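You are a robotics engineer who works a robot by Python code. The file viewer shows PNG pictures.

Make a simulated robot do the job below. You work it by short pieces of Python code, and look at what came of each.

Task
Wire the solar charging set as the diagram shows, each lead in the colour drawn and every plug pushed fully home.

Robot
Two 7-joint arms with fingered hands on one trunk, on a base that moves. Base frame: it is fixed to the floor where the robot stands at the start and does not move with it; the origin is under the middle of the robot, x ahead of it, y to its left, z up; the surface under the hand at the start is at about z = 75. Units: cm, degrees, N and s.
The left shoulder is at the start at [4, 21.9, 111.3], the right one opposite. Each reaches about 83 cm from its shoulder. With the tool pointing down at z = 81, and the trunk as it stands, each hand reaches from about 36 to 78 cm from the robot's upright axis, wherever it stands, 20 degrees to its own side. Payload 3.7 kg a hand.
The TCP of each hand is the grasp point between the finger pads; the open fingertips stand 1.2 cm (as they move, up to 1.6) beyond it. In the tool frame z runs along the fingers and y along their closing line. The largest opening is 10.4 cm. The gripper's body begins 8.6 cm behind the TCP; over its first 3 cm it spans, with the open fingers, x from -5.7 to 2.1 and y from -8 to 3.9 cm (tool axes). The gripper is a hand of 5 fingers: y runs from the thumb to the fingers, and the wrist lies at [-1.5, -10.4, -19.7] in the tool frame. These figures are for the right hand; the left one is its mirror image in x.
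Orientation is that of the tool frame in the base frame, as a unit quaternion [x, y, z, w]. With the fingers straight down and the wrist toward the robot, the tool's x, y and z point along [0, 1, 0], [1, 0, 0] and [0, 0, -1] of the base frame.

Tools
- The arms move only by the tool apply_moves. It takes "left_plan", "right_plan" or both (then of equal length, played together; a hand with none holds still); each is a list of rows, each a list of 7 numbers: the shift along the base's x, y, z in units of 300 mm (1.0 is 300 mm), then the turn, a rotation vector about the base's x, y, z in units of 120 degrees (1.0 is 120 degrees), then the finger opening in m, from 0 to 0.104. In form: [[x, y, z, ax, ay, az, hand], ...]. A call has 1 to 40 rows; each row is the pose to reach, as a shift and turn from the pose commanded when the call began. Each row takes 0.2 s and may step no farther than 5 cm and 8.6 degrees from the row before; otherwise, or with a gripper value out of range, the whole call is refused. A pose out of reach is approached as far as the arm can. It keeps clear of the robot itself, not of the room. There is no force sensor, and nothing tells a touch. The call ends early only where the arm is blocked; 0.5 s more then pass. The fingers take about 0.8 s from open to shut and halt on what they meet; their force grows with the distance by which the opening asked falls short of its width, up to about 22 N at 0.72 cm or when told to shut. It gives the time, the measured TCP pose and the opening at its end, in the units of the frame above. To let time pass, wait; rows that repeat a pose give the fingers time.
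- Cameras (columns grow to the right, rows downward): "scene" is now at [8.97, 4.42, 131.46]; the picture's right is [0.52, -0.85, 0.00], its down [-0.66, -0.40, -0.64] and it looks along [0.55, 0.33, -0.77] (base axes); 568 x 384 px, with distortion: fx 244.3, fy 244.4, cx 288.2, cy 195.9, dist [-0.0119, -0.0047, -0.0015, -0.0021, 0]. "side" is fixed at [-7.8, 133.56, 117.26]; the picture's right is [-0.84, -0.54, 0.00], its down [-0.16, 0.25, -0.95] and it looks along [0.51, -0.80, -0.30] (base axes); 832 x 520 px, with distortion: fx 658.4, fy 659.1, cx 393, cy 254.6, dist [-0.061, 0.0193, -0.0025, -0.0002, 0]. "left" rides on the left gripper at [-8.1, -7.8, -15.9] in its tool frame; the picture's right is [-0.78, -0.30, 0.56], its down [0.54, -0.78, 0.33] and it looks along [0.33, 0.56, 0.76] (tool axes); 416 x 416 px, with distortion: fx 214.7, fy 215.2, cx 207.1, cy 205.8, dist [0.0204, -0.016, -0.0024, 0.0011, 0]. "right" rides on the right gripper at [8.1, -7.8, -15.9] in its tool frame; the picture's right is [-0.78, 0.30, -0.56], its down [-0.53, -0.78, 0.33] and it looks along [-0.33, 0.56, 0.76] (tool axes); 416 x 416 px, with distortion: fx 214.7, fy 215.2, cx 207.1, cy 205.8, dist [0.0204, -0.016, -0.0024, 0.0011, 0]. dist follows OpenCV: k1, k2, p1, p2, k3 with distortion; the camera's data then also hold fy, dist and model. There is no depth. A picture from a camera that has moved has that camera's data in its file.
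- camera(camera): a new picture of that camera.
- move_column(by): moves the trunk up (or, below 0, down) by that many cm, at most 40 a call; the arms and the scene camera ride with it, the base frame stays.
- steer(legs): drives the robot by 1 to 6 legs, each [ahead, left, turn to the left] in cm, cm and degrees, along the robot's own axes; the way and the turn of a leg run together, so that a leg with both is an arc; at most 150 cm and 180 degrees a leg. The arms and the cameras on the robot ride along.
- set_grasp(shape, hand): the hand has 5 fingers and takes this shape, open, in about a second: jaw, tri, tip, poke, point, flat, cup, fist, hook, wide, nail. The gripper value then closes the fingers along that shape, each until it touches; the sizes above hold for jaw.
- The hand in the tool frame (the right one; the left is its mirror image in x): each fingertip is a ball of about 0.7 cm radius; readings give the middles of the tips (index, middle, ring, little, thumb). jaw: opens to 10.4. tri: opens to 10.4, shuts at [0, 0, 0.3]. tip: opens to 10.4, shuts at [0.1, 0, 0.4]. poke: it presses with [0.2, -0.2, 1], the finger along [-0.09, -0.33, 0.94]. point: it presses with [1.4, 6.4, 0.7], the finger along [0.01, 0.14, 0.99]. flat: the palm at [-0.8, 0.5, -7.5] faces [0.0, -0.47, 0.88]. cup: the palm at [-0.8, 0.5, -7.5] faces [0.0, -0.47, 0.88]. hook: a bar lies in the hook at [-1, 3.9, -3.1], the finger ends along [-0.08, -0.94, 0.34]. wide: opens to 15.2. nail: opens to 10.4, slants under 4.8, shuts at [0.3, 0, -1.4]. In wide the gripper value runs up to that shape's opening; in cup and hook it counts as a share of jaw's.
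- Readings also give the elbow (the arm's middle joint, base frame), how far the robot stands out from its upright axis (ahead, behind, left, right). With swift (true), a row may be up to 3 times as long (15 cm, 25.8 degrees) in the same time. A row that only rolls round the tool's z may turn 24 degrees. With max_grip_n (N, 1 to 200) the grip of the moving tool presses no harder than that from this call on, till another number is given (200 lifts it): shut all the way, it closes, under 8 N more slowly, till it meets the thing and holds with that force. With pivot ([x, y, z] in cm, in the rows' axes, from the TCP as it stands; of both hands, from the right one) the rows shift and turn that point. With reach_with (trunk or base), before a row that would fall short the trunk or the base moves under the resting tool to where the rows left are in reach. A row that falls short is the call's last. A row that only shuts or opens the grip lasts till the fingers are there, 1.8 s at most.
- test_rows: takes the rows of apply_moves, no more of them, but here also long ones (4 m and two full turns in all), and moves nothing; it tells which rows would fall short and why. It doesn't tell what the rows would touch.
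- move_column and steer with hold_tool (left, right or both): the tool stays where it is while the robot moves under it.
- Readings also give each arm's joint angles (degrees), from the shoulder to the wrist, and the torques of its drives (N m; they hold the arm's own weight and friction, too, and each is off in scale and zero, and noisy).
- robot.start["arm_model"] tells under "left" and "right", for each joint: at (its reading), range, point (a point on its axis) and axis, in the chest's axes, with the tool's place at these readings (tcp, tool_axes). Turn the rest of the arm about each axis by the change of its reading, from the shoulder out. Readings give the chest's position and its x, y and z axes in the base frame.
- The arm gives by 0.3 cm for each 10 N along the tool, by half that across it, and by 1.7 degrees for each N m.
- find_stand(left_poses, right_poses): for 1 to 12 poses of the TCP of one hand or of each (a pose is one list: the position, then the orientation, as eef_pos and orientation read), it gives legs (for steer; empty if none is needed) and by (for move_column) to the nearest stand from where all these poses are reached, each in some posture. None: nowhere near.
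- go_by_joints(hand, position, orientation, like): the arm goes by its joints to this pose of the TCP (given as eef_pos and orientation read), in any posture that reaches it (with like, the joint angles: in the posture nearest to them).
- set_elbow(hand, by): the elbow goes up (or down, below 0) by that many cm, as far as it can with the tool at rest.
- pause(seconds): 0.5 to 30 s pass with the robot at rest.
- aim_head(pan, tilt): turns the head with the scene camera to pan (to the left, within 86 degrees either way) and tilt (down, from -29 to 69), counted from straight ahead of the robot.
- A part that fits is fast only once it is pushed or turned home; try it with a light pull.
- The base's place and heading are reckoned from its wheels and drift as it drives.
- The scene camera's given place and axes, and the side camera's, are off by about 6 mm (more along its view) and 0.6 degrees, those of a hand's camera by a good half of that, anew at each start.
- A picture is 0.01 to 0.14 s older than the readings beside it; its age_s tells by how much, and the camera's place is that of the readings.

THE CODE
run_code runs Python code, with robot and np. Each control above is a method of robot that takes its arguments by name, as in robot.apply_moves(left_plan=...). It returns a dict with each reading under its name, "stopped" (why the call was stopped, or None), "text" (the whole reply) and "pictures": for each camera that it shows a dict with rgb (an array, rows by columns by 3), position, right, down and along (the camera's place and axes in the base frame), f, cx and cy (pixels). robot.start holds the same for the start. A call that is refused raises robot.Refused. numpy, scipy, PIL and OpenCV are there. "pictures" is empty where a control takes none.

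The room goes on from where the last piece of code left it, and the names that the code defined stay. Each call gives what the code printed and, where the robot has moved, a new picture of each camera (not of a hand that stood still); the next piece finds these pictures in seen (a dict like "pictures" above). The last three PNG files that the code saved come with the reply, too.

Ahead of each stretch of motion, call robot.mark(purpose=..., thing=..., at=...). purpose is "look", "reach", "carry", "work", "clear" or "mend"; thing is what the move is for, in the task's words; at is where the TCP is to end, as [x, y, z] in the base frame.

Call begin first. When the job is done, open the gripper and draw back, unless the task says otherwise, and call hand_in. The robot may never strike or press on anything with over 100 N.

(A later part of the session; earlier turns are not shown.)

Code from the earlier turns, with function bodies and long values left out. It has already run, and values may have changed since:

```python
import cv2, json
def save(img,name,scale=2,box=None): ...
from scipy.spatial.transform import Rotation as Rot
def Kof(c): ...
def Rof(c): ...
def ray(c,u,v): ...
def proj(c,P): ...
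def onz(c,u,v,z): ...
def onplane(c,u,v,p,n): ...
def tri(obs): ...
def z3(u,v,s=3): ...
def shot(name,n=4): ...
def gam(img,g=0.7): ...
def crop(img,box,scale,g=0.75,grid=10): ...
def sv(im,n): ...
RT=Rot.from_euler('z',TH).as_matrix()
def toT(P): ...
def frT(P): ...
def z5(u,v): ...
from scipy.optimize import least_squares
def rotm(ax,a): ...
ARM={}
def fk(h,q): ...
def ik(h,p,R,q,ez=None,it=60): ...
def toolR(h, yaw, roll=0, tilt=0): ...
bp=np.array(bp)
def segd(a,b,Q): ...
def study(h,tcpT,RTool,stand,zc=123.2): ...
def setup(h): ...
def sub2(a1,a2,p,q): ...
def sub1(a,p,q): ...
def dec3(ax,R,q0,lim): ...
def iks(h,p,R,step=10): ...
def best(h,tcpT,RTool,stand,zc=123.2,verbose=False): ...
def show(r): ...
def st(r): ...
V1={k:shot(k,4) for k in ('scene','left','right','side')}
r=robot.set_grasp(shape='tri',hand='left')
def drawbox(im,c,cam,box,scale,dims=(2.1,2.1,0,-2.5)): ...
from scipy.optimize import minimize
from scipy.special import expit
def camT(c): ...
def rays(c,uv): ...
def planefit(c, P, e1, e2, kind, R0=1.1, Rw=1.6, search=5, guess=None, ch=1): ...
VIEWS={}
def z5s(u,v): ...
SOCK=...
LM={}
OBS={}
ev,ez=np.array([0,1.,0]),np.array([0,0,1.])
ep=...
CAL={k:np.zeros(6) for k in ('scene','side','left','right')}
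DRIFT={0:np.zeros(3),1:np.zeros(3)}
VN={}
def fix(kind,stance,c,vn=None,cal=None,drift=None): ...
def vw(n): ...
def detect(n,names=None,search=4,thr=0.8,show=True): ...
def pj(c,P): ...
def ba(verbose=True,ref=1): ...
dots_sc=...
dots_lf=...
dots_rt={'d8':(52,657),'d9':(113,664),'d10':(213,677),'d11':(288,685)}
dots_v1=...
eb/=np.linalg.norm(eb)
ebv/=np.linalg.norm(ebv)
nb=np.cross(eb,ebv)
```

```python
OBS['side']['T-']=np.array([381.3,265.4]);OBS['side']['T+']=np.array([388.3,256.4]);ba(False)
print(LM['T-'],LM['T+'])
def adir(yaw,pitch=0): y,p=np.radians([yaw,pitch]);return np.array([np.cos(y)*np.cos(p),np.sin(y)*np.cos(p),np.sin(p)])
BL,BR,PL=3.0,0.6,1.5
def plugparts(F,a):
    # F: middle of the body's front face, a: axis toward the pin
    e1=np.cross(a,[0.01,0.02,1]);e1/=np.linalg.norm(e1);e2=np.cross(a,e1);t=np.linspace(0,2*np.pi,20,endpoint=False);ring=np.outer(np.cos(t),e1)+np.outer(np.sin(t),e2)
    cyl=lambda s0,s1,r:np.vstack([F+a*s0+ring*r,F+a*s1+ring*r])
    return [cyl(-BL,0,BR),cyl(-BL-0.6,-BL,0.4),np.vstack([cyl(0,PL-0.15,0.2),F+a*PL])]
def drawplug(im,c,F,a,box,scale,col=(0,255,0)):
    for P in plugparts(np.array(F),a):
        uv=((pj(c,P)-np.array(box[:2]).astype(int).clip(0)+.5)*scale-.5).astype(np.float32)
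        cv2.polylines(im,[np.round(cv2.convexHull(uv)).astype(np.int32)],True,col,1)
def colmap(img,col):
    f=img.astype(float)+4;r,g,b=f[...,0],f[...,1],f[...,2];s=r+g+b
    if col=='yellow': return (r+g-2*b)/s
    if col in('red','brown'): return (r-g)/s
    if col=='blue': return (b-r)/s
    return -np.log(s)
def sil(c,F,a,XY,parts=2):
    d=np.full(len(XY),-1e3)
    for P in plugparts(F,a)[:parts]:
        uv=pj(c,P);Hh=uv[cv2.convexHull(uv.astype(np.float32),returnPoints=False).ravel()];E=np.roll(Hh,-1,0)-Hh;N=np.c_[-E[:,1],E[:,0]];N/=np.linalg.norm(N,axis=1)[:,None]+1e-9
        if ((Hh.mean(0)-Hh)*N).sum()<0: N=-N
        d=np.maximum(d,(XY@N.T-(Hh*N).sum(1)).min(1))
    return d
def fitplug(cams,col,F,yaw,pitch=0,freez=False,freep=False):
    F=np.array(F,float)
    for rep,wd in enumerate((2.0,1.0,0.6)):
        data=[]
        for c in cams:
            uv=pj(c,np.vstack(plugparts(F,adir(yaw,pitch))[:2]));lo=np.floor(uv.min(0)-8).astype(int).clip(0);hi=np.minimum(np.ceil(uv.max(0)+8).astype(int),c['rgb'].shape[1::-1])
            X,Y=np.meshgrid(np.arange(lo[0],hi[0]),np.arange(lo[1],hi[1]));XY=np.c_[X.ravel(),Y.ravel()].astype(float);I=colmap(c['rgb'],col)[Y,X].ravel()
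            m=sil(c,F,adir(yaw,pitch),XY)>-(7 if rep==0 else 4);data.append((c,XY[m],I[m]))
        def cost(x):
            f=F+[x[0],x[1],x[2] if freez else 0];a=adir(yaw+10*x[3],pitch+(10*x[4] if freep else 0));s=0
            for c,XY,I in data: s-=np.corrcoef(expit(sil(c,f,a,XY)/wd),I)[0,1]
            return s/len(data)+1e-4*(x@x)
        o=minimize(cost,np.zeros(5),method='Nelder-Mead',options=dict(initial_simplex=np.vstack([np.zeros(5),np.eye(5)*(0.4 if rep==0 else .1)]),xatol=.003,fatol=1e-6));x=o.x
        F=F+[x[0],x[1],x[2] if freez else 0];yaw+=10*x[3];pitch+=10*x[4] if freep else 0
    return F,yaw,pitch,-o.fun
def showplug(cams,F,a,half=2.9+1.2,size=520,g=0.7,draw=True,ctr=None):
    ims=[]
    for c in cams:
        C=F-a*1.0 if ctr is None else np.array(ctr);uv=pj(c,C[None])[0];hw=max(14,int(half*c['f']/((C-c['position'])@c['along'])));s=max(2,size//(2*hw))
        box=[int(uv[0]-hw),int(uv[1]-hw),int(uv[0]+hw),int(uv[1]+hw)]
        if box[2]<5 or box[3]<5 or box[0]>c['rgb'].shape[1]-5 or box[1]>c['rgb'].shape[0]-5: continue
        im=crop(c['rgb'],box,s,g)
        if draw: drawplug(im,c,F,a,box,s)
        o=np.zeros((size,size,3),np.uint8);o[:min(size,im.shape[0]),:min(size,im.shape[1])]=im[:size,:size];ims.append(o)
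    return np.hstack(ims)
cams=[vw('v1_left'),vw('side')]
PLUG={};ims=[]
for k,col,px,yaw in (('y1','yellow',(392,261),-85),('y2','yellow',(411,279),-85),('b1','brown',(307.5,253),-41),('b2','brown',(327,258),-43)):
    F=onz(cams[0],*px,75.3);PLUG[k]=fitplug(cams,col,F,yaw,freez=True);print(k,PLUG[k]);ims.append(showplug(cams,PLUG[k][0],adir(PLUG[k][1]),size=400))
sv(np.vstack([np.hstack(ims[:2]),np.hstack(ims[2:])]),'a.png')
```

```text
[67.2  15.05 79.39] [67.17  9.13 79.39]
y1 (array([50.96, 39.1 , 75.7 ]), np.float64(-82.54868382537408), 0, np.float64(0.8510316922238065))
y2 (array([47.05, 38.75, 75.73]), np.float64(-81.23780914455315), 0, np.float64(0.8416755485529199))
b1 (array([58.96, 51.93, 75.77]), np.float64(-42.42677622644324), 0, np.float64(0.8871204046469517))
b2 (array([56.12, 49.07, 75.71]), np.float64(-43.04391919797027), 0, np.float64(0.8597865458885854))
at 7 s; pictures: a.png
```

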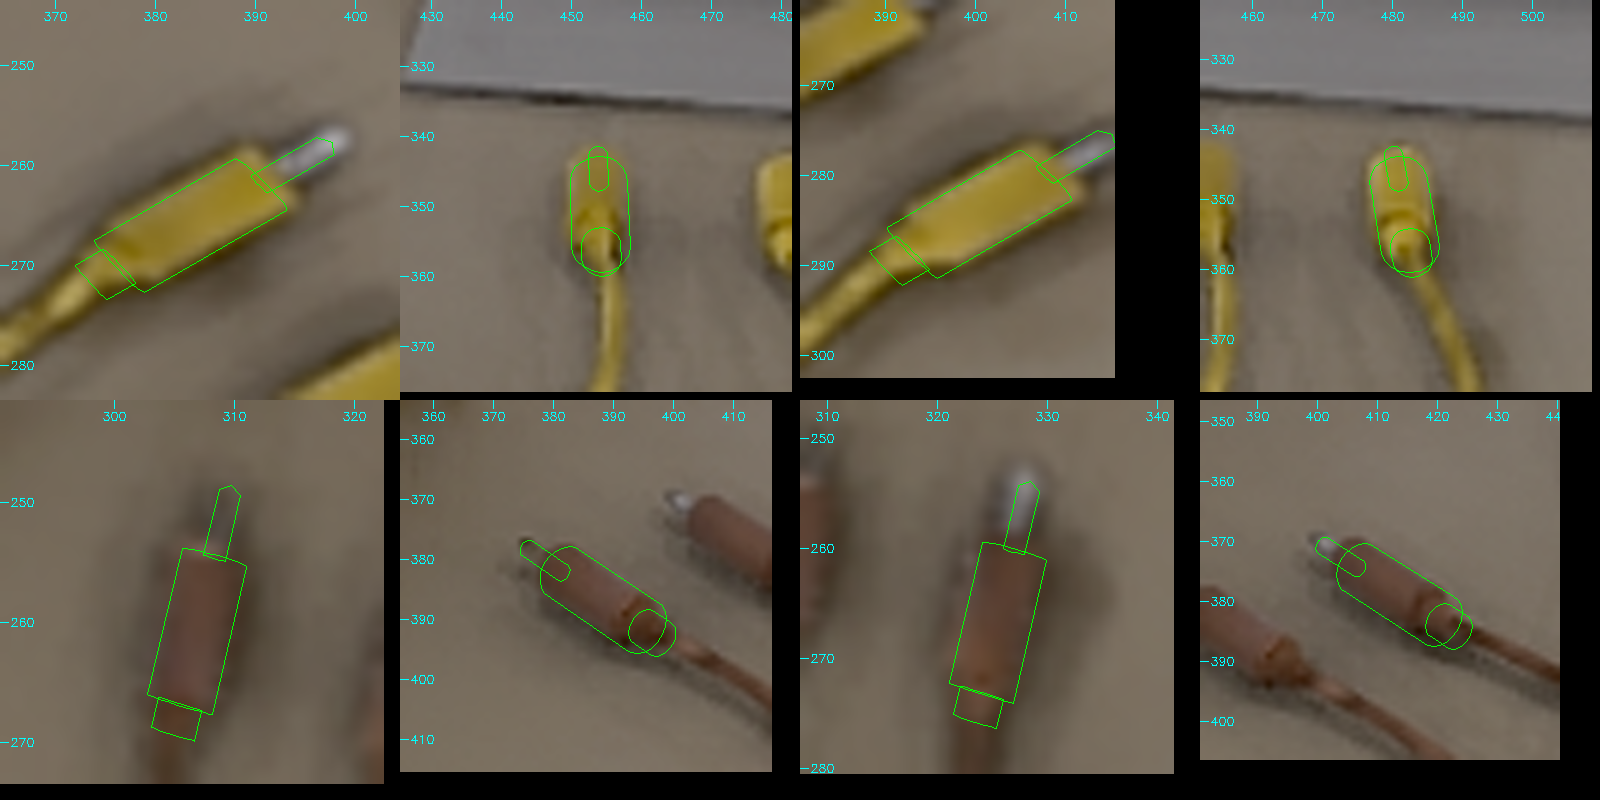

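```python
from scipy.spatial.transform import Slerp
_old=plugparts
def plugparts(F,a):
    p=_old(F,a);e1=np.cross(a,[0.01,0.02,1]);e1/=np.linalg.norm(e1);e2=np.cross(a,e1);t=np.linspace(0,2*np.pi,12,endpoint=False);ring=np.outer(np.cos(t),e1)+np.outer(np.sin(t),e2)
    return [p[0],p[1],p[2],np.vstack([F-a*(BL+.6)+ring*.2,F-a*(BL+2.2)+ring*.2])]
def sil(c,F,a,XY,parts=(0,1,3)):
    d=np.full(len(XY),-1e3);PP=plugparts(F,a)
    for i in parts:
        uv=pj(c,PP[i]);Hh=uv[cv2.convexHull(uv.astype(np.float32),returnPoints=False).ravel()];E=np.roll(Hh,-1,0)-Hh;N=np.c_[-E[:,1],E[:,0]];N/=np.linalg.norm(N,axis=1)[:,None]+1e-9
        if ((Hh.mean(0)-Hh)*N).sum()<0: N=-N
        d=np.maximum(d,(XY@N.T-(Hh*N).sum(1)).min(1))
    return d
LAST=r;STANCE=1;GRIP={'left':0.104,'right':0.104}
def pose(h,r=None):
    r=LAST if r is None else r
    return toT(r[h+'_eef_pos']),RT.T@Rot.from_quat(r[h+'_orientation']).as_matrix()
def path(h,wps,vmax=3.5,wmax=7.0,n=None):
    # wps: (position, rotation, opening in cm) in the table frame; corners are rounded, speed eases in and out
    p0,R0=pose(h);Ps=[p0];Rs=[R0];Gs=[GRIP[h]*100]
    for w in wps:
        Ps.append(np.array(w[0],float) if w[0] is not None else Ps[-1]);Rs.append(w[1] if len(w)>1 and w[1] is not None else Rs[-1]);Gs.append(w[2] if len(w)>2 and w[2] is not None else Gs[-1])
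    Ps=np.array(Ps);Rr=Rot.from_matrix(Rs)
    seg=np.maximum(np.maximum(np.linalg.norm(np.diff(Ps,axis=0),axis=1)/vmax,np.degrees((Rr[1:]*Rr[:-1].inv()).magnitude())/wmax),1e-3);T=np.r_[0,np.cumsum(seg)]
    N=max(1,int(np.ceil(T[-1]+(1.5 if T[-1]>2 else 0)))) if n is None else n
    w=np.ones(N)
    if N>3: w[0]=.6;w[-1]=.35;w[-2]=.75
    s=np.cumsum(w)/w.sum()*T[-1];s[-1]=T[-1];sl=Slerp(T,Rr);out=[]
    for t in s:
        hw=min(0.8,t,T[-1]-t);ts=np.clip(t+np.linspace(-hw,hw,5),0,T[-1])
        out.append((np.array([np.interp(ts,T,Ps[:,k]).mean() for k in range(3)]),sl(ts).mean().as_matrix(),np.interp(t,T,Gs)))
    return out
def rows(h,pts,ref=None):
    p0,R0=pose(h) if ref is None else ref
    return [[*map(float,frT(p-p0)/30),*map(float,frT(Rot.from_matrix(R@R0.T).as_rotvec(degrees=True))/120),float(np.clip(g/100,0,.104))] for p,R,g in pts]
def yawroll(h,R):
    a=R[:,0]*(1 if h=='right' else -1);yaw=np.degrees(np.arctan2(a[1],a[0]));tilt=np.degrees(np.arcsin(a[2]))
    M=R@toolR(h,yaw,0,tilt).T;return np.array([yaw,np.degrees(Rot.from_matrix(M).as_rotvec()@a),tilt])
def clear(h,r=None):
    r=LAST if r is None else r;p,R=pose(h,r);w=p+R@ARM[h]['wT'];return segd(toT(r[h+'_elbow']),w,bp)
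def rep(h):
    p,R=pose(h);print(h,'p',p,'yrt',yawroll(h,R),'w',LAST[h+'_width'],'elb',toT(LAST[h+'_elbow']).round(0),'q',np.round(LAST[h+'_joint angles']),'fore',round(clear(h),1),'chz',LAST['chest position'][2],'stop',LAST['stopped'])
def go(h,wps,vmax=3.5,wmax=7.0,n=None,test=False,**kw):
    global LAST
    rw=rows(h,path(h,wps,vmax,wmax,n))
    if test: print(len(rw),robot.test_rows(**{h+'_plan':rw})['text'].split('\n')[0:2]);return
    LAST=robot.apply_moves(**{h+'_plan':rw},**kw);GRIP[h]=rw[-1][6];rep(h);return LAST
def grip(h,g,**kw):
    global LAST
    LAST=robot.apply_moves(**{h+'_plan':[[0,0,0,0,0,0,g/100]]},**kw);GRIP[h]=g/100;rep(h);print(np.array(LAST[h+'_fingertips']).tolist())
def mark(pu,th,p): robot.mark(purpose=pu,thing=th,at=[round(float(x),1) for x in frT(p)])
NV=[0]
def look(kind,n=3,add=False):
    c=camT(shot(kind,n))
    if add:
        NV[0]+=1;nm=f'{kind}{NV[0]}';VIEWS[nm]=(kind,STANCE,c);print(nm);return nm
    return fix(kind,STANCE,c)
F,yw=PLUG['y1'][0],-84.
tp=F-adir(yw)*1.8;tp[2]=87
mark('reach','yellow lead',[tp[0],tp[1],76.3])
go('left',[(tp,toolR('left',yw),2.6)]);print(LAST['left_fingertips'])
n=look('left',add=True);detect(n,search=4)
```

```text
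left p [ 53.54  52.68 111.89] yrt [-88.6   -0.19   0.13] w 8.89 elb [ 19.  71. 132.] q [ 45. 112. -30. 144.  86. -61.  48.] fore 36.2 chz 123.31 stop None
[[-0.93, 4.72, 0.68], [0.92, 4.98, 0.4], [2.52, -0.69, -5.52], [3.56, -0.83, -6.13], [0.04, -4.93, 0.32]]
left1
A-:0.38[-0.5  1. ] A+:0.91[-0.3  0.9] B-:0.94[-0.2  0.8] B+:0.93[-0.1  0.8] S+:0.91[-0.3  0.8] S-:0.93[-0.3  0.9] L+:0.93[-0.2  0.7] L-:0.95[-0.2  0.8] C+:0.94[-0.1  0.7] pA11:0.73[-0.4  1. ] pA12:0.63[ 5.8 -3.2] pA13:0.29[0.1 1. ] pA21:0.94[-0.4  1. ] pA22:0.97[-0.5  0.9] pA23:0.97[-0.4  0.9] pB11:0.98[-0.4  0.8] pB12:0.79[-0.4  0.9] pB13:0.98[-0.4  0.9] pB21:0.98[-0.5  0.9] pB22:0.98[-0.4  1. ] pB23:0.98[-0.4  0.9]
at 8 s; pictures: scene, left, side
```

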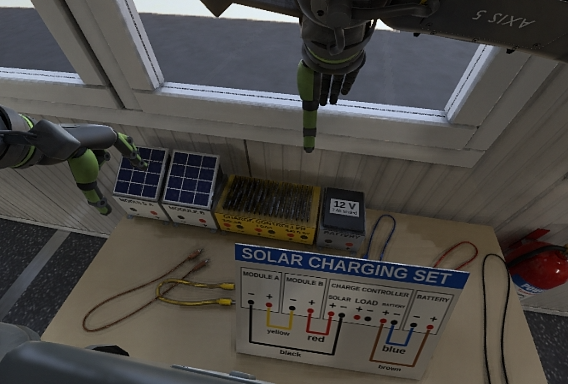

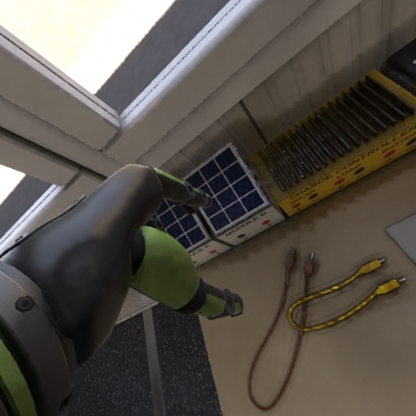

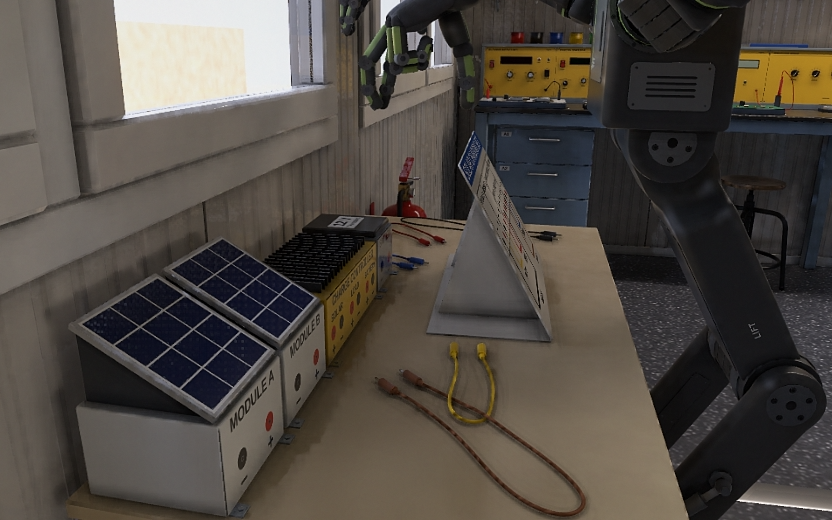

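```python
print(LAST['text'][:300])
GRIP['left']=0.089
def go(h,wps,vmax=3.5,wmax=7.0,n=None,test=False,**kw):
    global LAST
    rw=rows(h,path(h,wps,vmax,wmax,n))
    t=robot.test_rows(**{h+'_plan':rw})['text']
    if test or not t.startswith('every row is in reach'): print('NOT MOVED',len(rw),t[:600]);return None
    LAST=robot.apply_moves(**{h+'_plan':rw},**kw);GRIP[h]=rw[-1][6];rep(h);return LAST
tp[2]=82
wps=[([54.5,53,98],toolR('left',-86),5),([53.5,48,88],toolR('left',yw),3),(tp,toolR('left',yw),2.6)]
sh=toT(LAST['chest position'])+[3.9,21.7,0]
print([round(float(np.linalg.norm(p+R@ARM['left']['wT']-sh)),1) for p,R,g in path('left',wps)])
if go('left',wps):
    print(LAST['left_fingertips']);n=look('left',add=True);detect(n,search=4)
```

```text
t: 7.9
left_eef_pos: [30.39, 68.69, 111.89]
left_orientation: [0.552, 0.834, -0.002, 0.0]
left_width: 8.89
left_shape: tri
left_fingertips: [[-0.93, 4.72, 0.68], [0.92, 4.98, 0.4], [2.52, -0.69, -5.52], [3.56, -0.83, -6.13], [0.04, -4.93, 0.32]]
left_joint angles: [44.9, 111.9, -29.7, 143.9, 86.2, -
[22.4, 21.8, 21.7, 22.0, 22.4, 22.5, 23.0, 23.7, 24.2, 24.7, 25.4, 25.8]
NOT MOVED 12 left hand would fall short: row 1, 2, 3, 4, 5, 6, 7, 8, 9, 10, 11, 12 (row 1: joint 4 at its end (1 is at the shoulder); short by 1.0 cm and 0.0 degrees; another posture of the arm reaches the last pose; with reach_with the robot looks for a place from which the rows are in reach)
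left fingertips at the last pose, as now bent (base frame): [[36.7, 58.0, 81.5], [36.1, 59.7, 81.7], [30.3, 58.5, 87.6], [29.7, 59.4, 88.2], [27.6, 54.2, 81.8]]
at 8 s; pictures: scene, side
```

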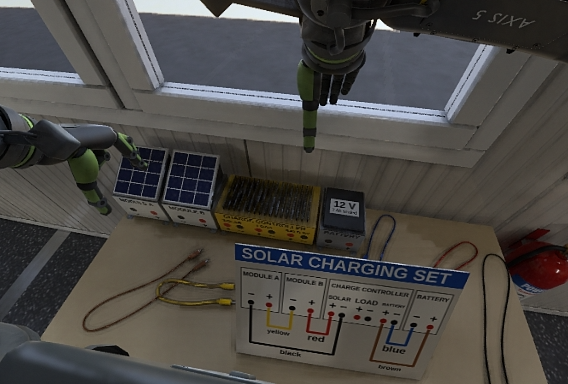

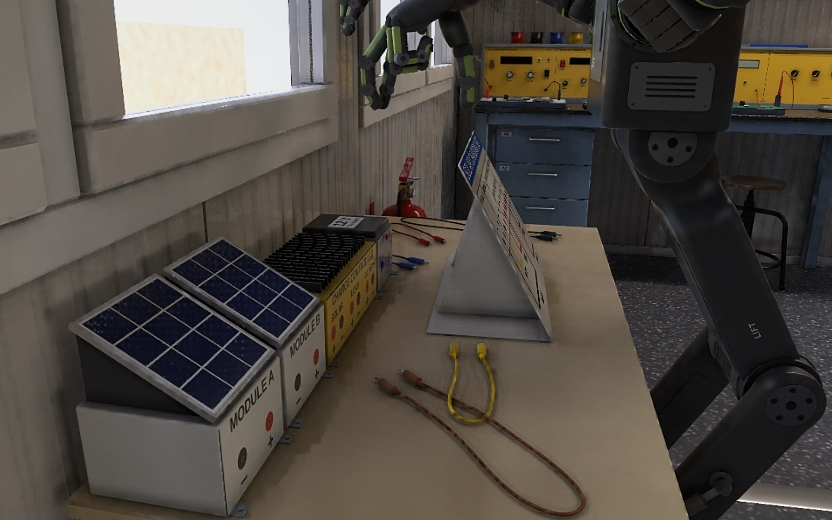

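```python
wps=[([58,52,105],toolR('left',-87),6.5),([57.5,49,93],toolR('left',-85),4),([53.5,44.5,85],toolR('left',yw),2.8),(tp,toolR('left',yw),2.6)]
print([round(float(np.linalg.norm(p+R@ARM['left']['wT']-sh)),1) for p,R,g in path('left',wps)])
if go('left',wps):
    print(tp,LAST['left_fingertips']);n=look('left',add=True);detect(n,search=4)
```

```text
[23.1, 23.7, 24.0, 23.9, 24.0, 24.4, 24.6, 24.6, 24.9, 25.3, 25.6, 25.8]
left p [50.73 40.97 82.09] yrt [-83.61  -0.26   0.02] w 2.51 elb [ 29.  68. 106.] q [  6.  60. -60. 138.  -4. -77.  81.] fore 11.4 chz 123.49 stop None
[50.78 40.89 82.  ] [[-0.82, 1.99, 0.39], [0.94, 1.99, 0.43], [2.52, -0.69, -5.52], [3.56, -0.87, -6.18], [0.01, -2.09, 0.28]]
left2
A-:0.31[-2.2 -9.5] A+:0.14[-4.5 -1.8] B-:-0.02[-1.1  3.6] B+:0.55[ 0.6 16.9] S+:0.18[ 0.2 -4. ] S-:0.04[-6.4 -7.5] L+:0.17[-2.6 -5.4] L-:0.13[-0.1  1.2] C+:0.37[-8.9 -1.5] C-:0.31[-10.6 -19.1] pA13:0.88[-0.2  2.7] pA22:0.77[-0.1  2.7] pA23:0.87[-0.2  2.8] pB11:0.83[-0.2  2.8] pB12:0.85[-0.2  2.9] pB13:0.91[-0.1  3. ] pB21:0.97[-0.3  2.9] pB22:0.89[-0.1  3.1] pB23:0.92[-0.2  3.1]
at 11 s; pictures: scene, left, side
```

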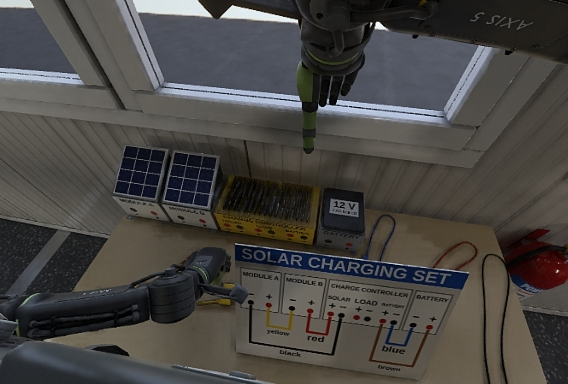

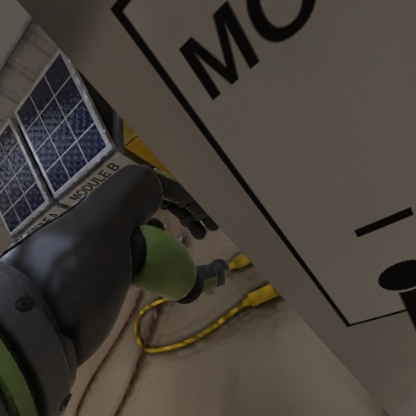

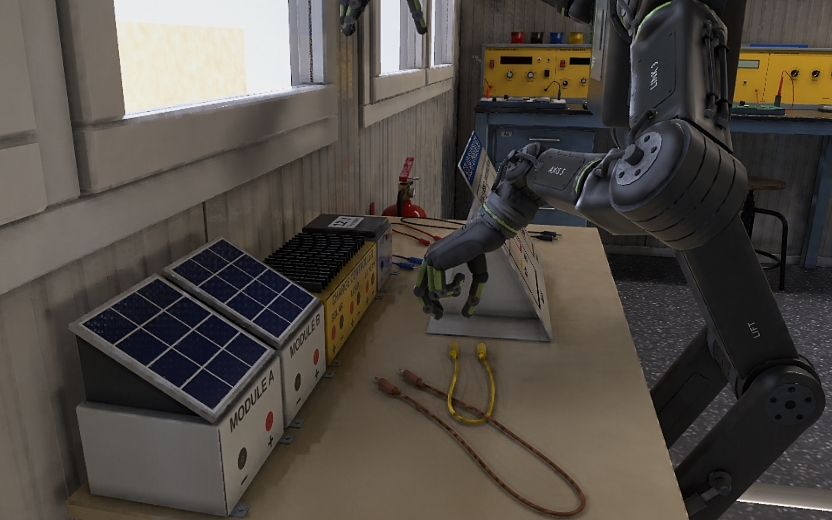

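```python
OBS['left1'].pop('pB12',None)
ba()
D=np.array([LM[f'd{i}'] for i in range(12)]);print(D[[0,5,11]])
c2=vw('left2');cs=vw('side');cv1=vw('v1_scene');s0=vw('s_scene')
TL=tri([(s0,*z3(492,352)),(cs,*z3(918,329,2)),(cv1,*z5s(676,541))]);BLc=tri([(s0,*z3(529,722)),(cs,*z3(1103,682,2)),(vw('s_left'),*z3(841,1057))]);TRc=tri([(s0,*z3(1094,401)),(cs,*z3(949,262,2)),(vw('s_left'),*z3(1005,12))])
print(TL,BLc,TRc)
Pp=np.vstack([D,TL[0],BLc[0],TRc[0]]);cB=Pp.mean(0);nB=np.linalg.svd(Pp-cB)[2][2];nB*=-np.sign(nB[0]);print(nB,((Pp-cB)@nB))
for z in (82.09,76.2):
    lens=c2['position']+[0,0,z-82.09];R=Rof(c2)
    cor=np.array([lens+R@[sx*1.3,sy*1.3,zz] for sx in(1,-1) for sy in(1,-1) for zz in(-0.2,-3.5)]);print(z,lens,((cor-cB)@nB).min())
cams=[vw('v1_left'),vw('left1'),cs]
ims=[]
for k,col in (('y1','yellow'),('y2','yellow'),('b1','brown'),('b2','brown')):
    PLUG[k]=fitplug(cams,col,PLUG[k][0],PLUG[k][1],freez=True);print(k,PLUG[k])
sv(showplug(cams+[c2],PLUG['y1'][0],adir(PLUG['y1'][1]),size=400),'a.png')
```

```text
s_scene 24 0.07; s_left 11 0.03; s_right 4 0.06; v1_scene 34 0.06; v1_left 21 0.06; side 24 0.05; left1 16 0.06; left2 8 0.03; 
scene [-0.24 -0.02  0.68 -0.3   0.82  0.51] +- [0.21 0.24 0.22 0.15 0.17 0.14]
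side [-0.01  0.19 -0.22  0.12 -0.39 -0.33] +- [0.32 0.23 0.25 0.06 0.17 0.23]
left [ 0.06 -0.34  0.14 -0.41  0.03  0.42] +- [0.17 0.2  0.18 0.19 0.1  0.13]
right [-0.    0.23 -0.46 -0.21 -0.12  0.04] +- [0.2  0.19 0.24 0.25 0.24 0.21]
{0: array([-0.28,  0.15,  0.33]), 1: array([0., 0., 0.])}
A- [67.23 76.33 79.06] [0.22 0.2  0.22]
A+ [67.19 69.32 79.06] [0.21 0.2  0.22]
B- [67.13 60.3  79.06] [0.2  0.19 0.22]
B+ [67.08 53.29 79.07] [0.19 0.19 0.22]
S+ [67.02 45.48 79.05] [0.18 0.19 0.22]
S- [67.   41.47 79.06] [0.18 0.19 0.22]
L+ [66.96 35.77 79.06] [0.18 0.19 0.22]
L- [66.93 31.76 79.06] [0.18 0.19 0.22]
C+ [66.89 26.08 79.06] [0.18 0.19 0.22]
C- [66.87 22.09 79.06] [0.19 0.2  0.22]
T- [66.82 14.93 79.15] [0.19 0.2  0.23]
T+ [66.77  9.   79.14] [0.2  0.21 0.23]
[[44.41 30.76 89.6 ]
 [45.05 12.13 89.59]
 [45.68 -5.24 89.56]]
(array([ 51.26,  34.13, 101.56]), array([0.08, 0.02, 0.07])) (array([36.29, 33.78, 75.38]), array([0.09, 0.1 , 0.13])) (array([ 52.59,  -7.68, 101.52]), array([0.07, 0.06, 0.09]))
[-0.87 -0.03  0.5 ] [ 0.04  0.03  0.04  0.06  0.02  0.03  0.01  0.02 -0.05 -0.04 -0.02  0.   -0.07 -0.06  0.  ]
82.09 [44.13 31.91 97.91] 3.737412927888702
76.2 [44.13 31.91 92.02] 0.8157972838207466
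y1 (array([50.62, 39.03, 75.49]), np.float64(-80.37242502902039), 0, np.float64(0.8342210281896356))
y2 (array([46.68, 38.68, 75.53]), np.float64(-78.5913799991551), 0, np.float64(0.8240878054654444))
b1 (array([58.62, 51.93, 75.54]), np.float64(-40.79297170373224), 0, np.float64(0.8855563663014949))
b2 (array([55.78, 49.18, 75.56]), np.float64(-39.97981480429889), 0, np.float64(0.8922911061337664))
at 11 s; pictures: a.png
```

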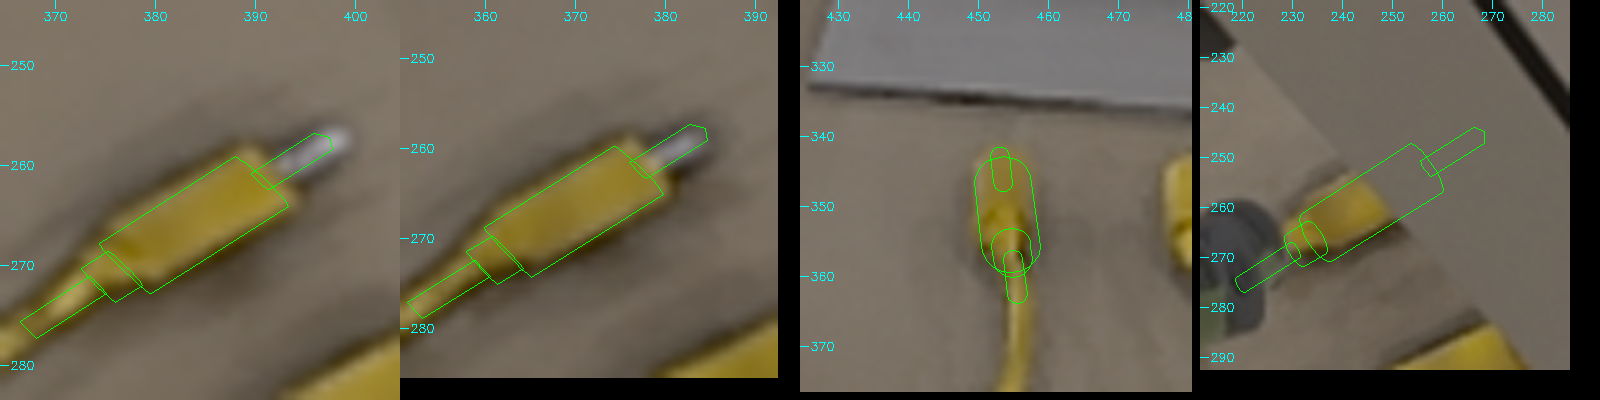

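```python
F=np.array([50.65,38.82,75.52]);yw=-85.
tp=F-adir(-84)*1.9;tp[2]=76.2
R1=toolR('left',yw,2,3)
print('thumb/index/middle heights',[(R1@np.array(LAST['left_fingertips'][i]))[2].round(2) for i in (4,0,1)])
mark('reach','yellow lead',tp)
go('left',[(tp,R1)],vmax=2.0);print(tp,LAST['left_fingertips'],LAST['left_joint torques'])
cl=look('left');cs=look('side')
sv(showplug([cl,cs],F,adir(-84),half=5,size=750),'a.png')
```

```text
thumb/index/middle heights [np.float64(-0.35), np.float64(-0.28), np.float64(-0.41)]
left p [50.51 40.63 76.24] yrt [-85.16   2.28   3.03] w 2.58 elb [ 27.  67. 105.] q [  0.  58. -61. 127. -15. -64.  87.] fore 10.6 chz 123.49 stop None
[50.45 40.71 76.2 ] [[-0.82, 1.99, 0.39], [0.94, 1.99, 0.43], [2.52, -0.69, -5.52], [3.56, -0.87, -6.18], [0.01, -2.09, 0.28]] [3.05, 8.76, 2.78, 3.43, -0.56, 0.01, -0.04]
at 12 s; pictures: scene, left, side, a.png
```

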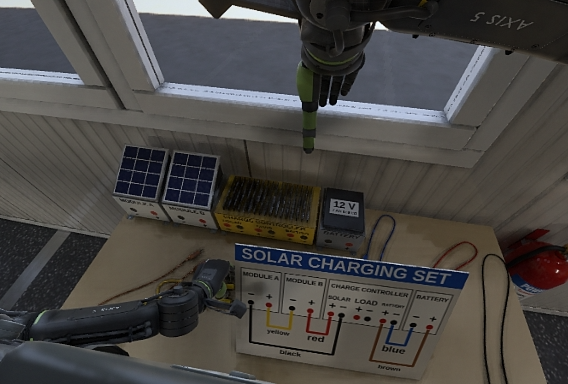

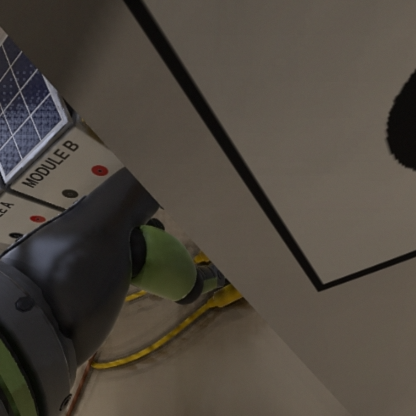

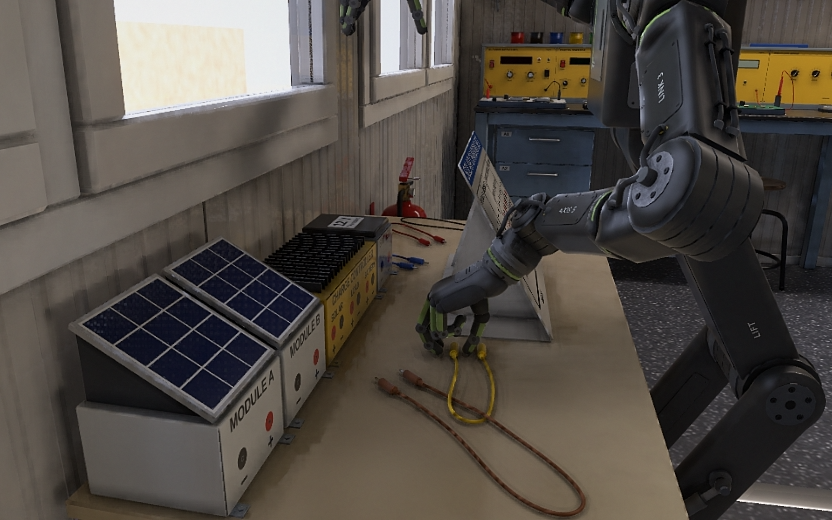

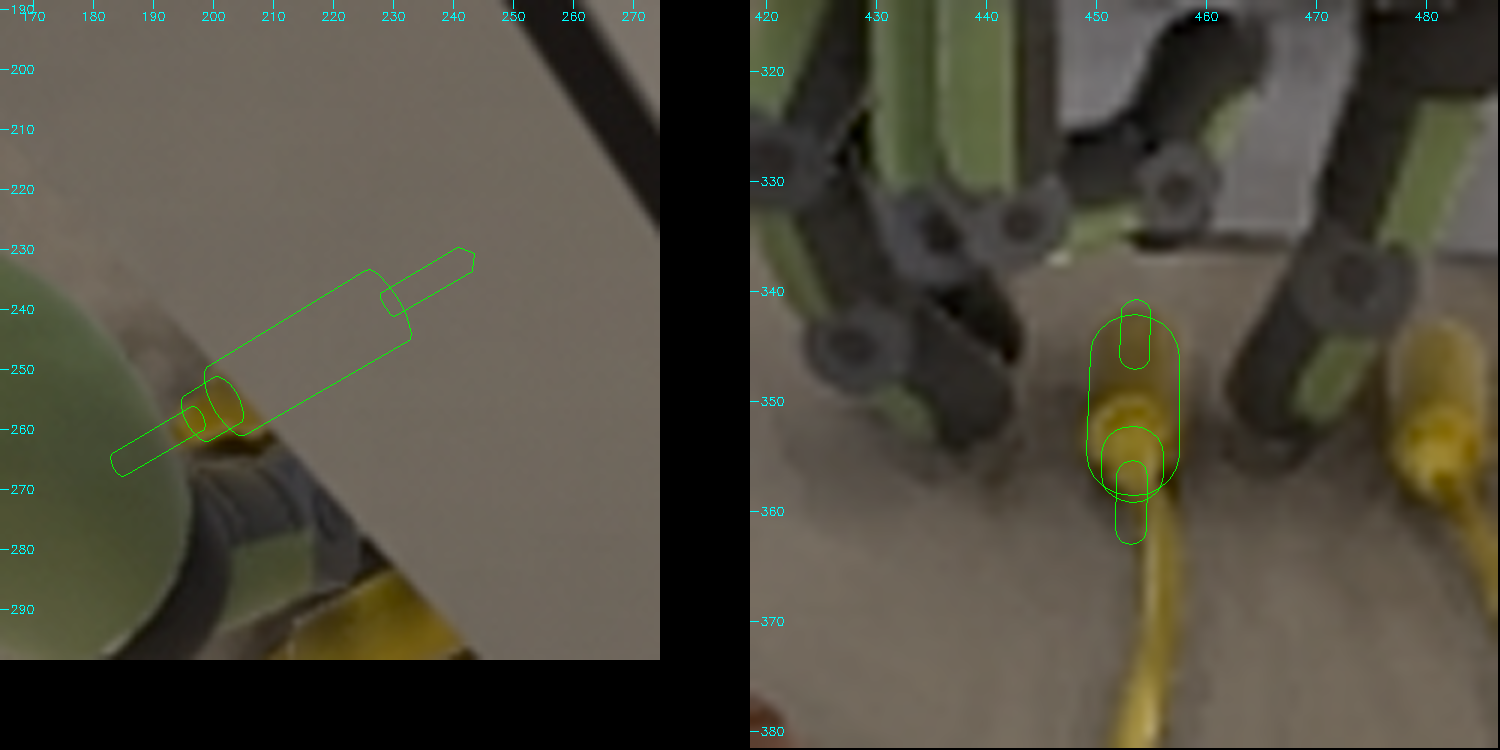

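```python
def drawtips(im,c,h,box,scale,r=None):
    r=LAST if r is None else r;p,R=pose(h,r);D=DRIFT[STANCE]
    for i in (0,1,4):
        P=W(p+R@np.array(r[h+'_fingertips'][i]));uv=(pj(c,P[None])[0]-np.array(box[:2]).astype(int).clip(0)+.5)*scale-.5
        cv2.circle(im,tuple(np.round(uv).astype(int)),int(0.7*c['f']/((P-c['position'])@c['along'])*scale),(255,80,255),1)
def W(p):
    D=DRIFT[STANCE];o=np.array([50,30,0.]);return rotm(ez,np.radians(D[2]))@(np.array(p)-o)+o+[D[0],D[1],0]
def Wi(p):
    D=DRIFT[STANCE];o=np.array([50,30,0.]);return rotm(ez,-np.radians(D[2]))@(np.array(p)-o-[D[0],D[1],0])+o
def showplug(cams,F,a,half=4.1,size=520,g=0.7,draw=True,ctr=None,tips=None,socks=()):
    ims=[]
    for c in cams:
        C=F-a*1.0 if ctr is None else np.array(ctr);uv=pj(c,C[None])[0];hw=max(14,int(half*c['f']/((C-c['position'])@c['along'])));s=max(2,size//(2*hw));hw=size//(2*s)
        box=[int(uv[0]-hw),int(uv[1]-hw),int(uv[0]+hw),int(uv[1]+hw)]
        if box[2]<5 or box[3]<5 or box[0]>c['rgb'].shape[1]-5 or box[1]>c['rgb'].shape[0]-5: continue
        im=crop(c['rgb'],box,s,g)
        if draw: drawplug(im,c,F,a,box,s)
        if tips: drawtips(im,c,tips,box,s)
        for k in socks:
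            t=np.linspace(0,2*np.pi,24)
            for rr in (1.1,.22):
                q=((pj(c,LM[k]+rr*(np.outer(np.cos(t),ev)+np.outer(np.sin(t),ez)))-np.array(box[:2]).clip(0)+.5)*s-.5);cv2.polylines(im,[np.round(q).astype(np.int32)],True,(0,200,255),1)
        o=np.zeros((size,size,3),np.uint8);o[:min(size,im.shape[0]),:min(size,im.shape[1])]=im[:size,:size];ims.append(o)
    return np.hstack(ims)
a0=showplug([cs],F,adir(-84),half=4,size=750,tips='left')
p,R=pose('left');go('left',[(p+[0.08,0,-0.3],)]);print(LAST['left_fingertips'],LAST['left_joint torques'])
cs=look('side');sv(np.hstack([a0,showplug([cs],F,adir(-84),half=4,size=750,tips='left')]),'a.png')
```

```text
left p [50.47 40.57 76.37] yrt [-85.32   2.06   3.31] w 2.51 elb [ 27.  67. 105.] q [  1.  58. -61. 127. -14. -63.  86.] fore 10.7 chz 123.61 stop None
[[-0.82, 1.99, 0.39], [0.94, 1.99, 0.43], [2.52, -0.69, -5.52], [3.56, -0.87, -6.18], [0.09, -2.04, 0.27]] [2.72, 9.29, 1.95, 2.09, 0.14, 0.06, -0.13]
at 13 s; pictures: scene, side, a.png
```

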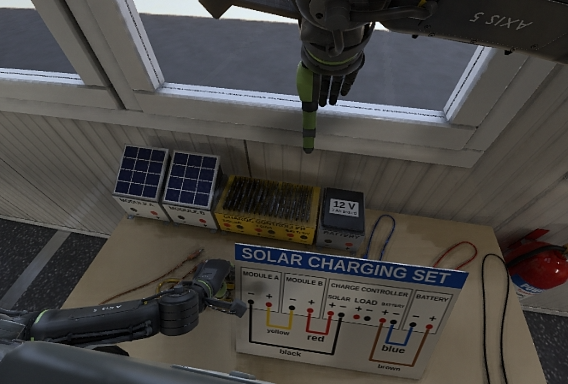

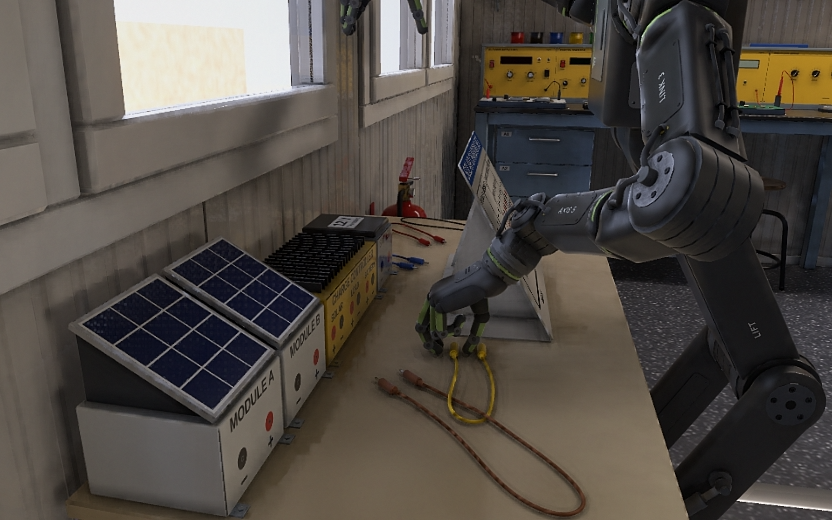

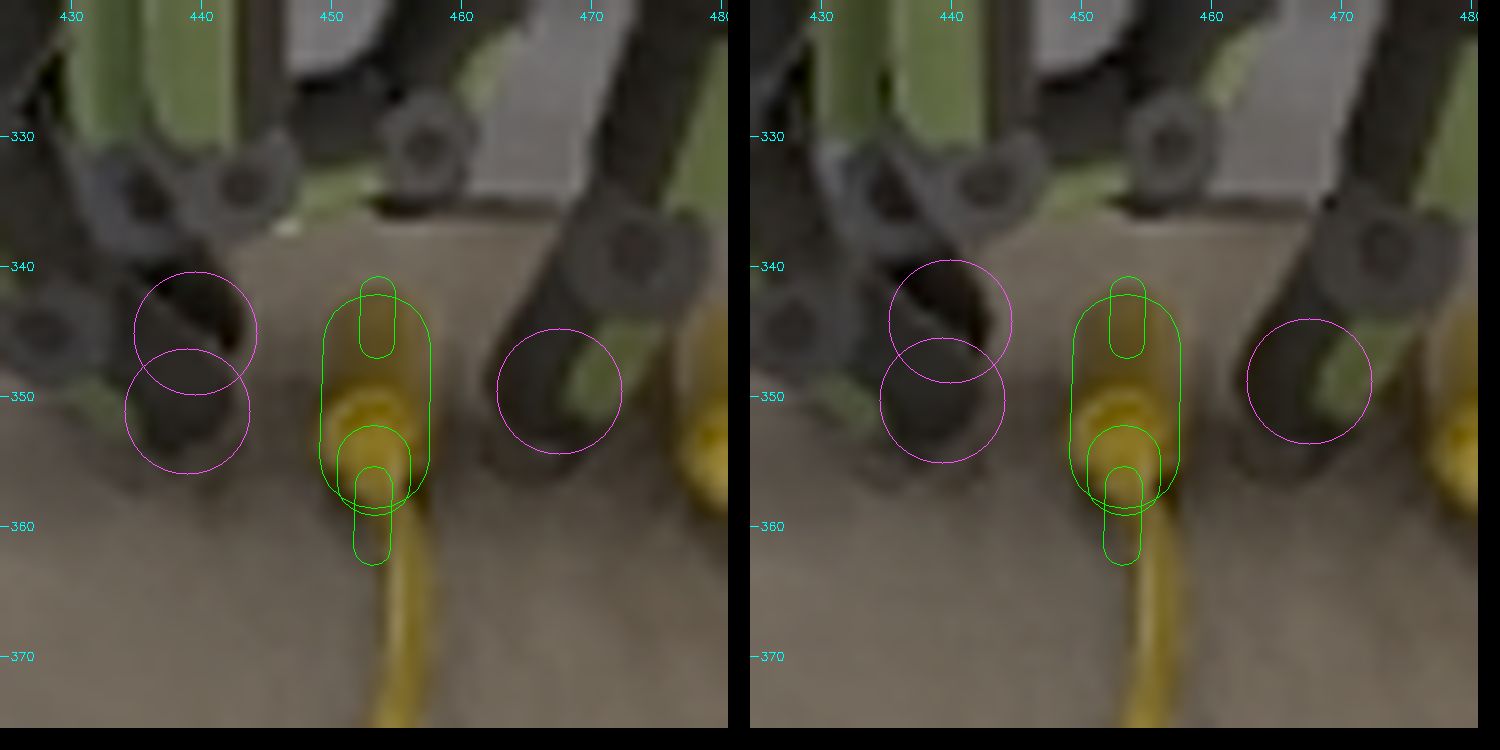

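```python
def rel(h,steps,**kw):
    # steps: (du,dv,dz[,opening cm]) in the table frame from the pose commanded now
    global LAST
    rw=[[*map(float,frT(s[:3])/30),0,0,0,(s[3]/100 if len(s)>3 else GRIP[h])] for s in steps]
    LAST=robot.apply_moves(**{h+'_plan':rw},**kw);GRIP[h]=rw[-1][6];rep(h);print(LAST[h+'_fingertips'][:2],LAST[h+'_fingertips'][4],'tq',LAST[h+'_joint torques']);return LAST
rel('left',[(0,0,.22,2.0),(0,0,.22,0.0),(0,0,.22,0.0)])
cs=look('side');sv(showplug([cs],F,adir(-84),half=4,size=750,tips='left'),'a.png')
```

```text
left p [50.5  40.62 75.93] yrt [-85.32   2.19   3.09] w 1.51 elb [ 27.  67. 105.] q [  0.  58. -61. 127. -15. -63.  87.] fore 10.5 chz 123.4 stop None
[[-0.78, 1.31, 0.31], [0.77, 1.41, 0.2]] [-0.11, -0.79, -0.04] tq [3.13, 9.88, 2.82, 4.11, -0.5, -0.01, -0.09]
at 14 s; pictures: scene, left, side, a.png
```

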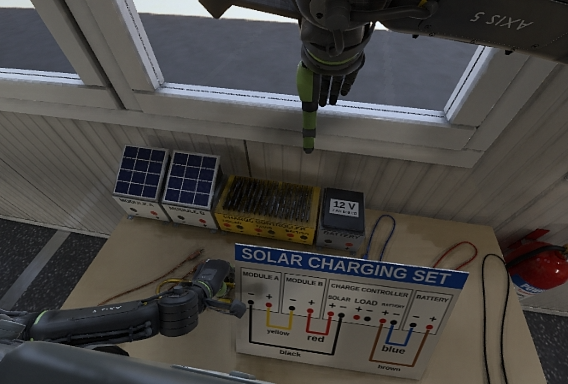

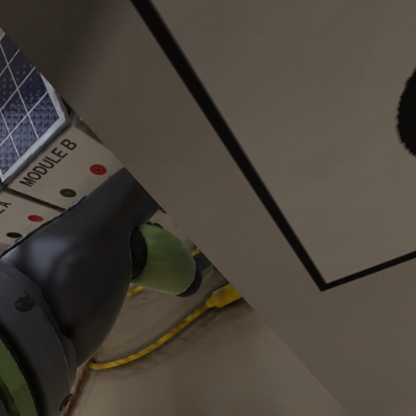

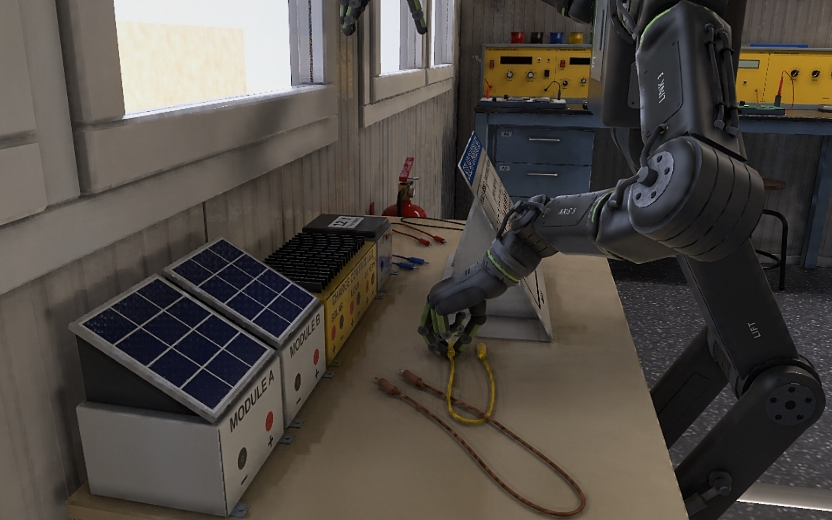

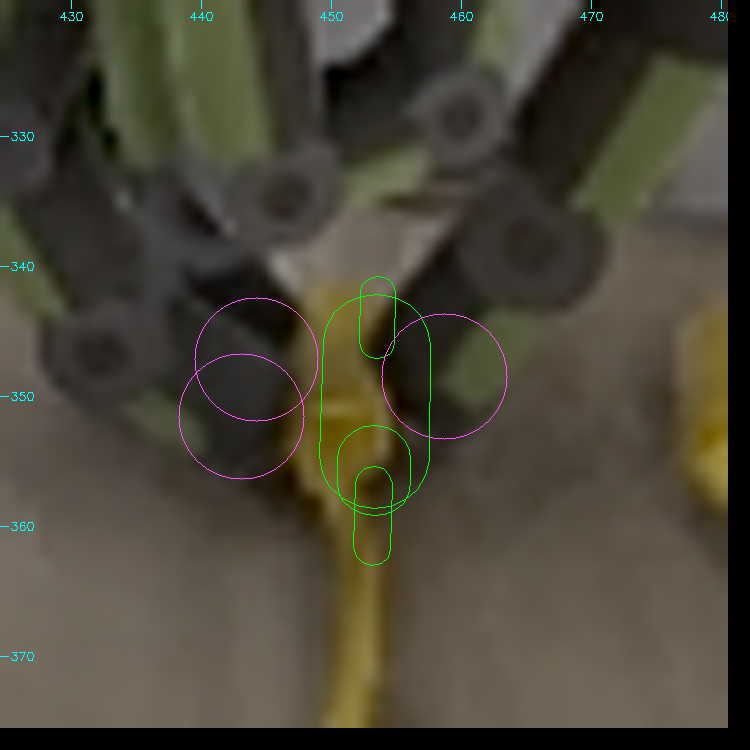

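```python
mark('carry','yellow lead',[62,61,79.1])
rel('left',[(0,0,.6),(0,.3,1.6),(0.3,1.5,3.2),(0.8,3.5,5),(1.2,5,6)])
cl=look('left');cs=look('side');p,R=pose('left');a=-R[:,0]
sv(showplug([cl,cs],p+a*1.9+R@[0,.25,.4],a,half=4,size=750,tips='left'),'a.png')
```

```text
left p [51.6  45.58 82.11] yrt [-85.32   2.16   3.25] w 1.08 elb [ 27.  71. 113.] q [  3.  73. -57. 136.  -5. -60.  88.] fore 15.6 chz 123.32 stop None
[[-0.81, 0.95, 0.31], [0.91, 0.95, 0.33]] [-0.13, -1.0, 0.07] tq [4.3, 11.69, 4.1, 3.67, -0.8, -0.05, -0.12]
at 16 s; pictures: scene, left, side, a.png
```

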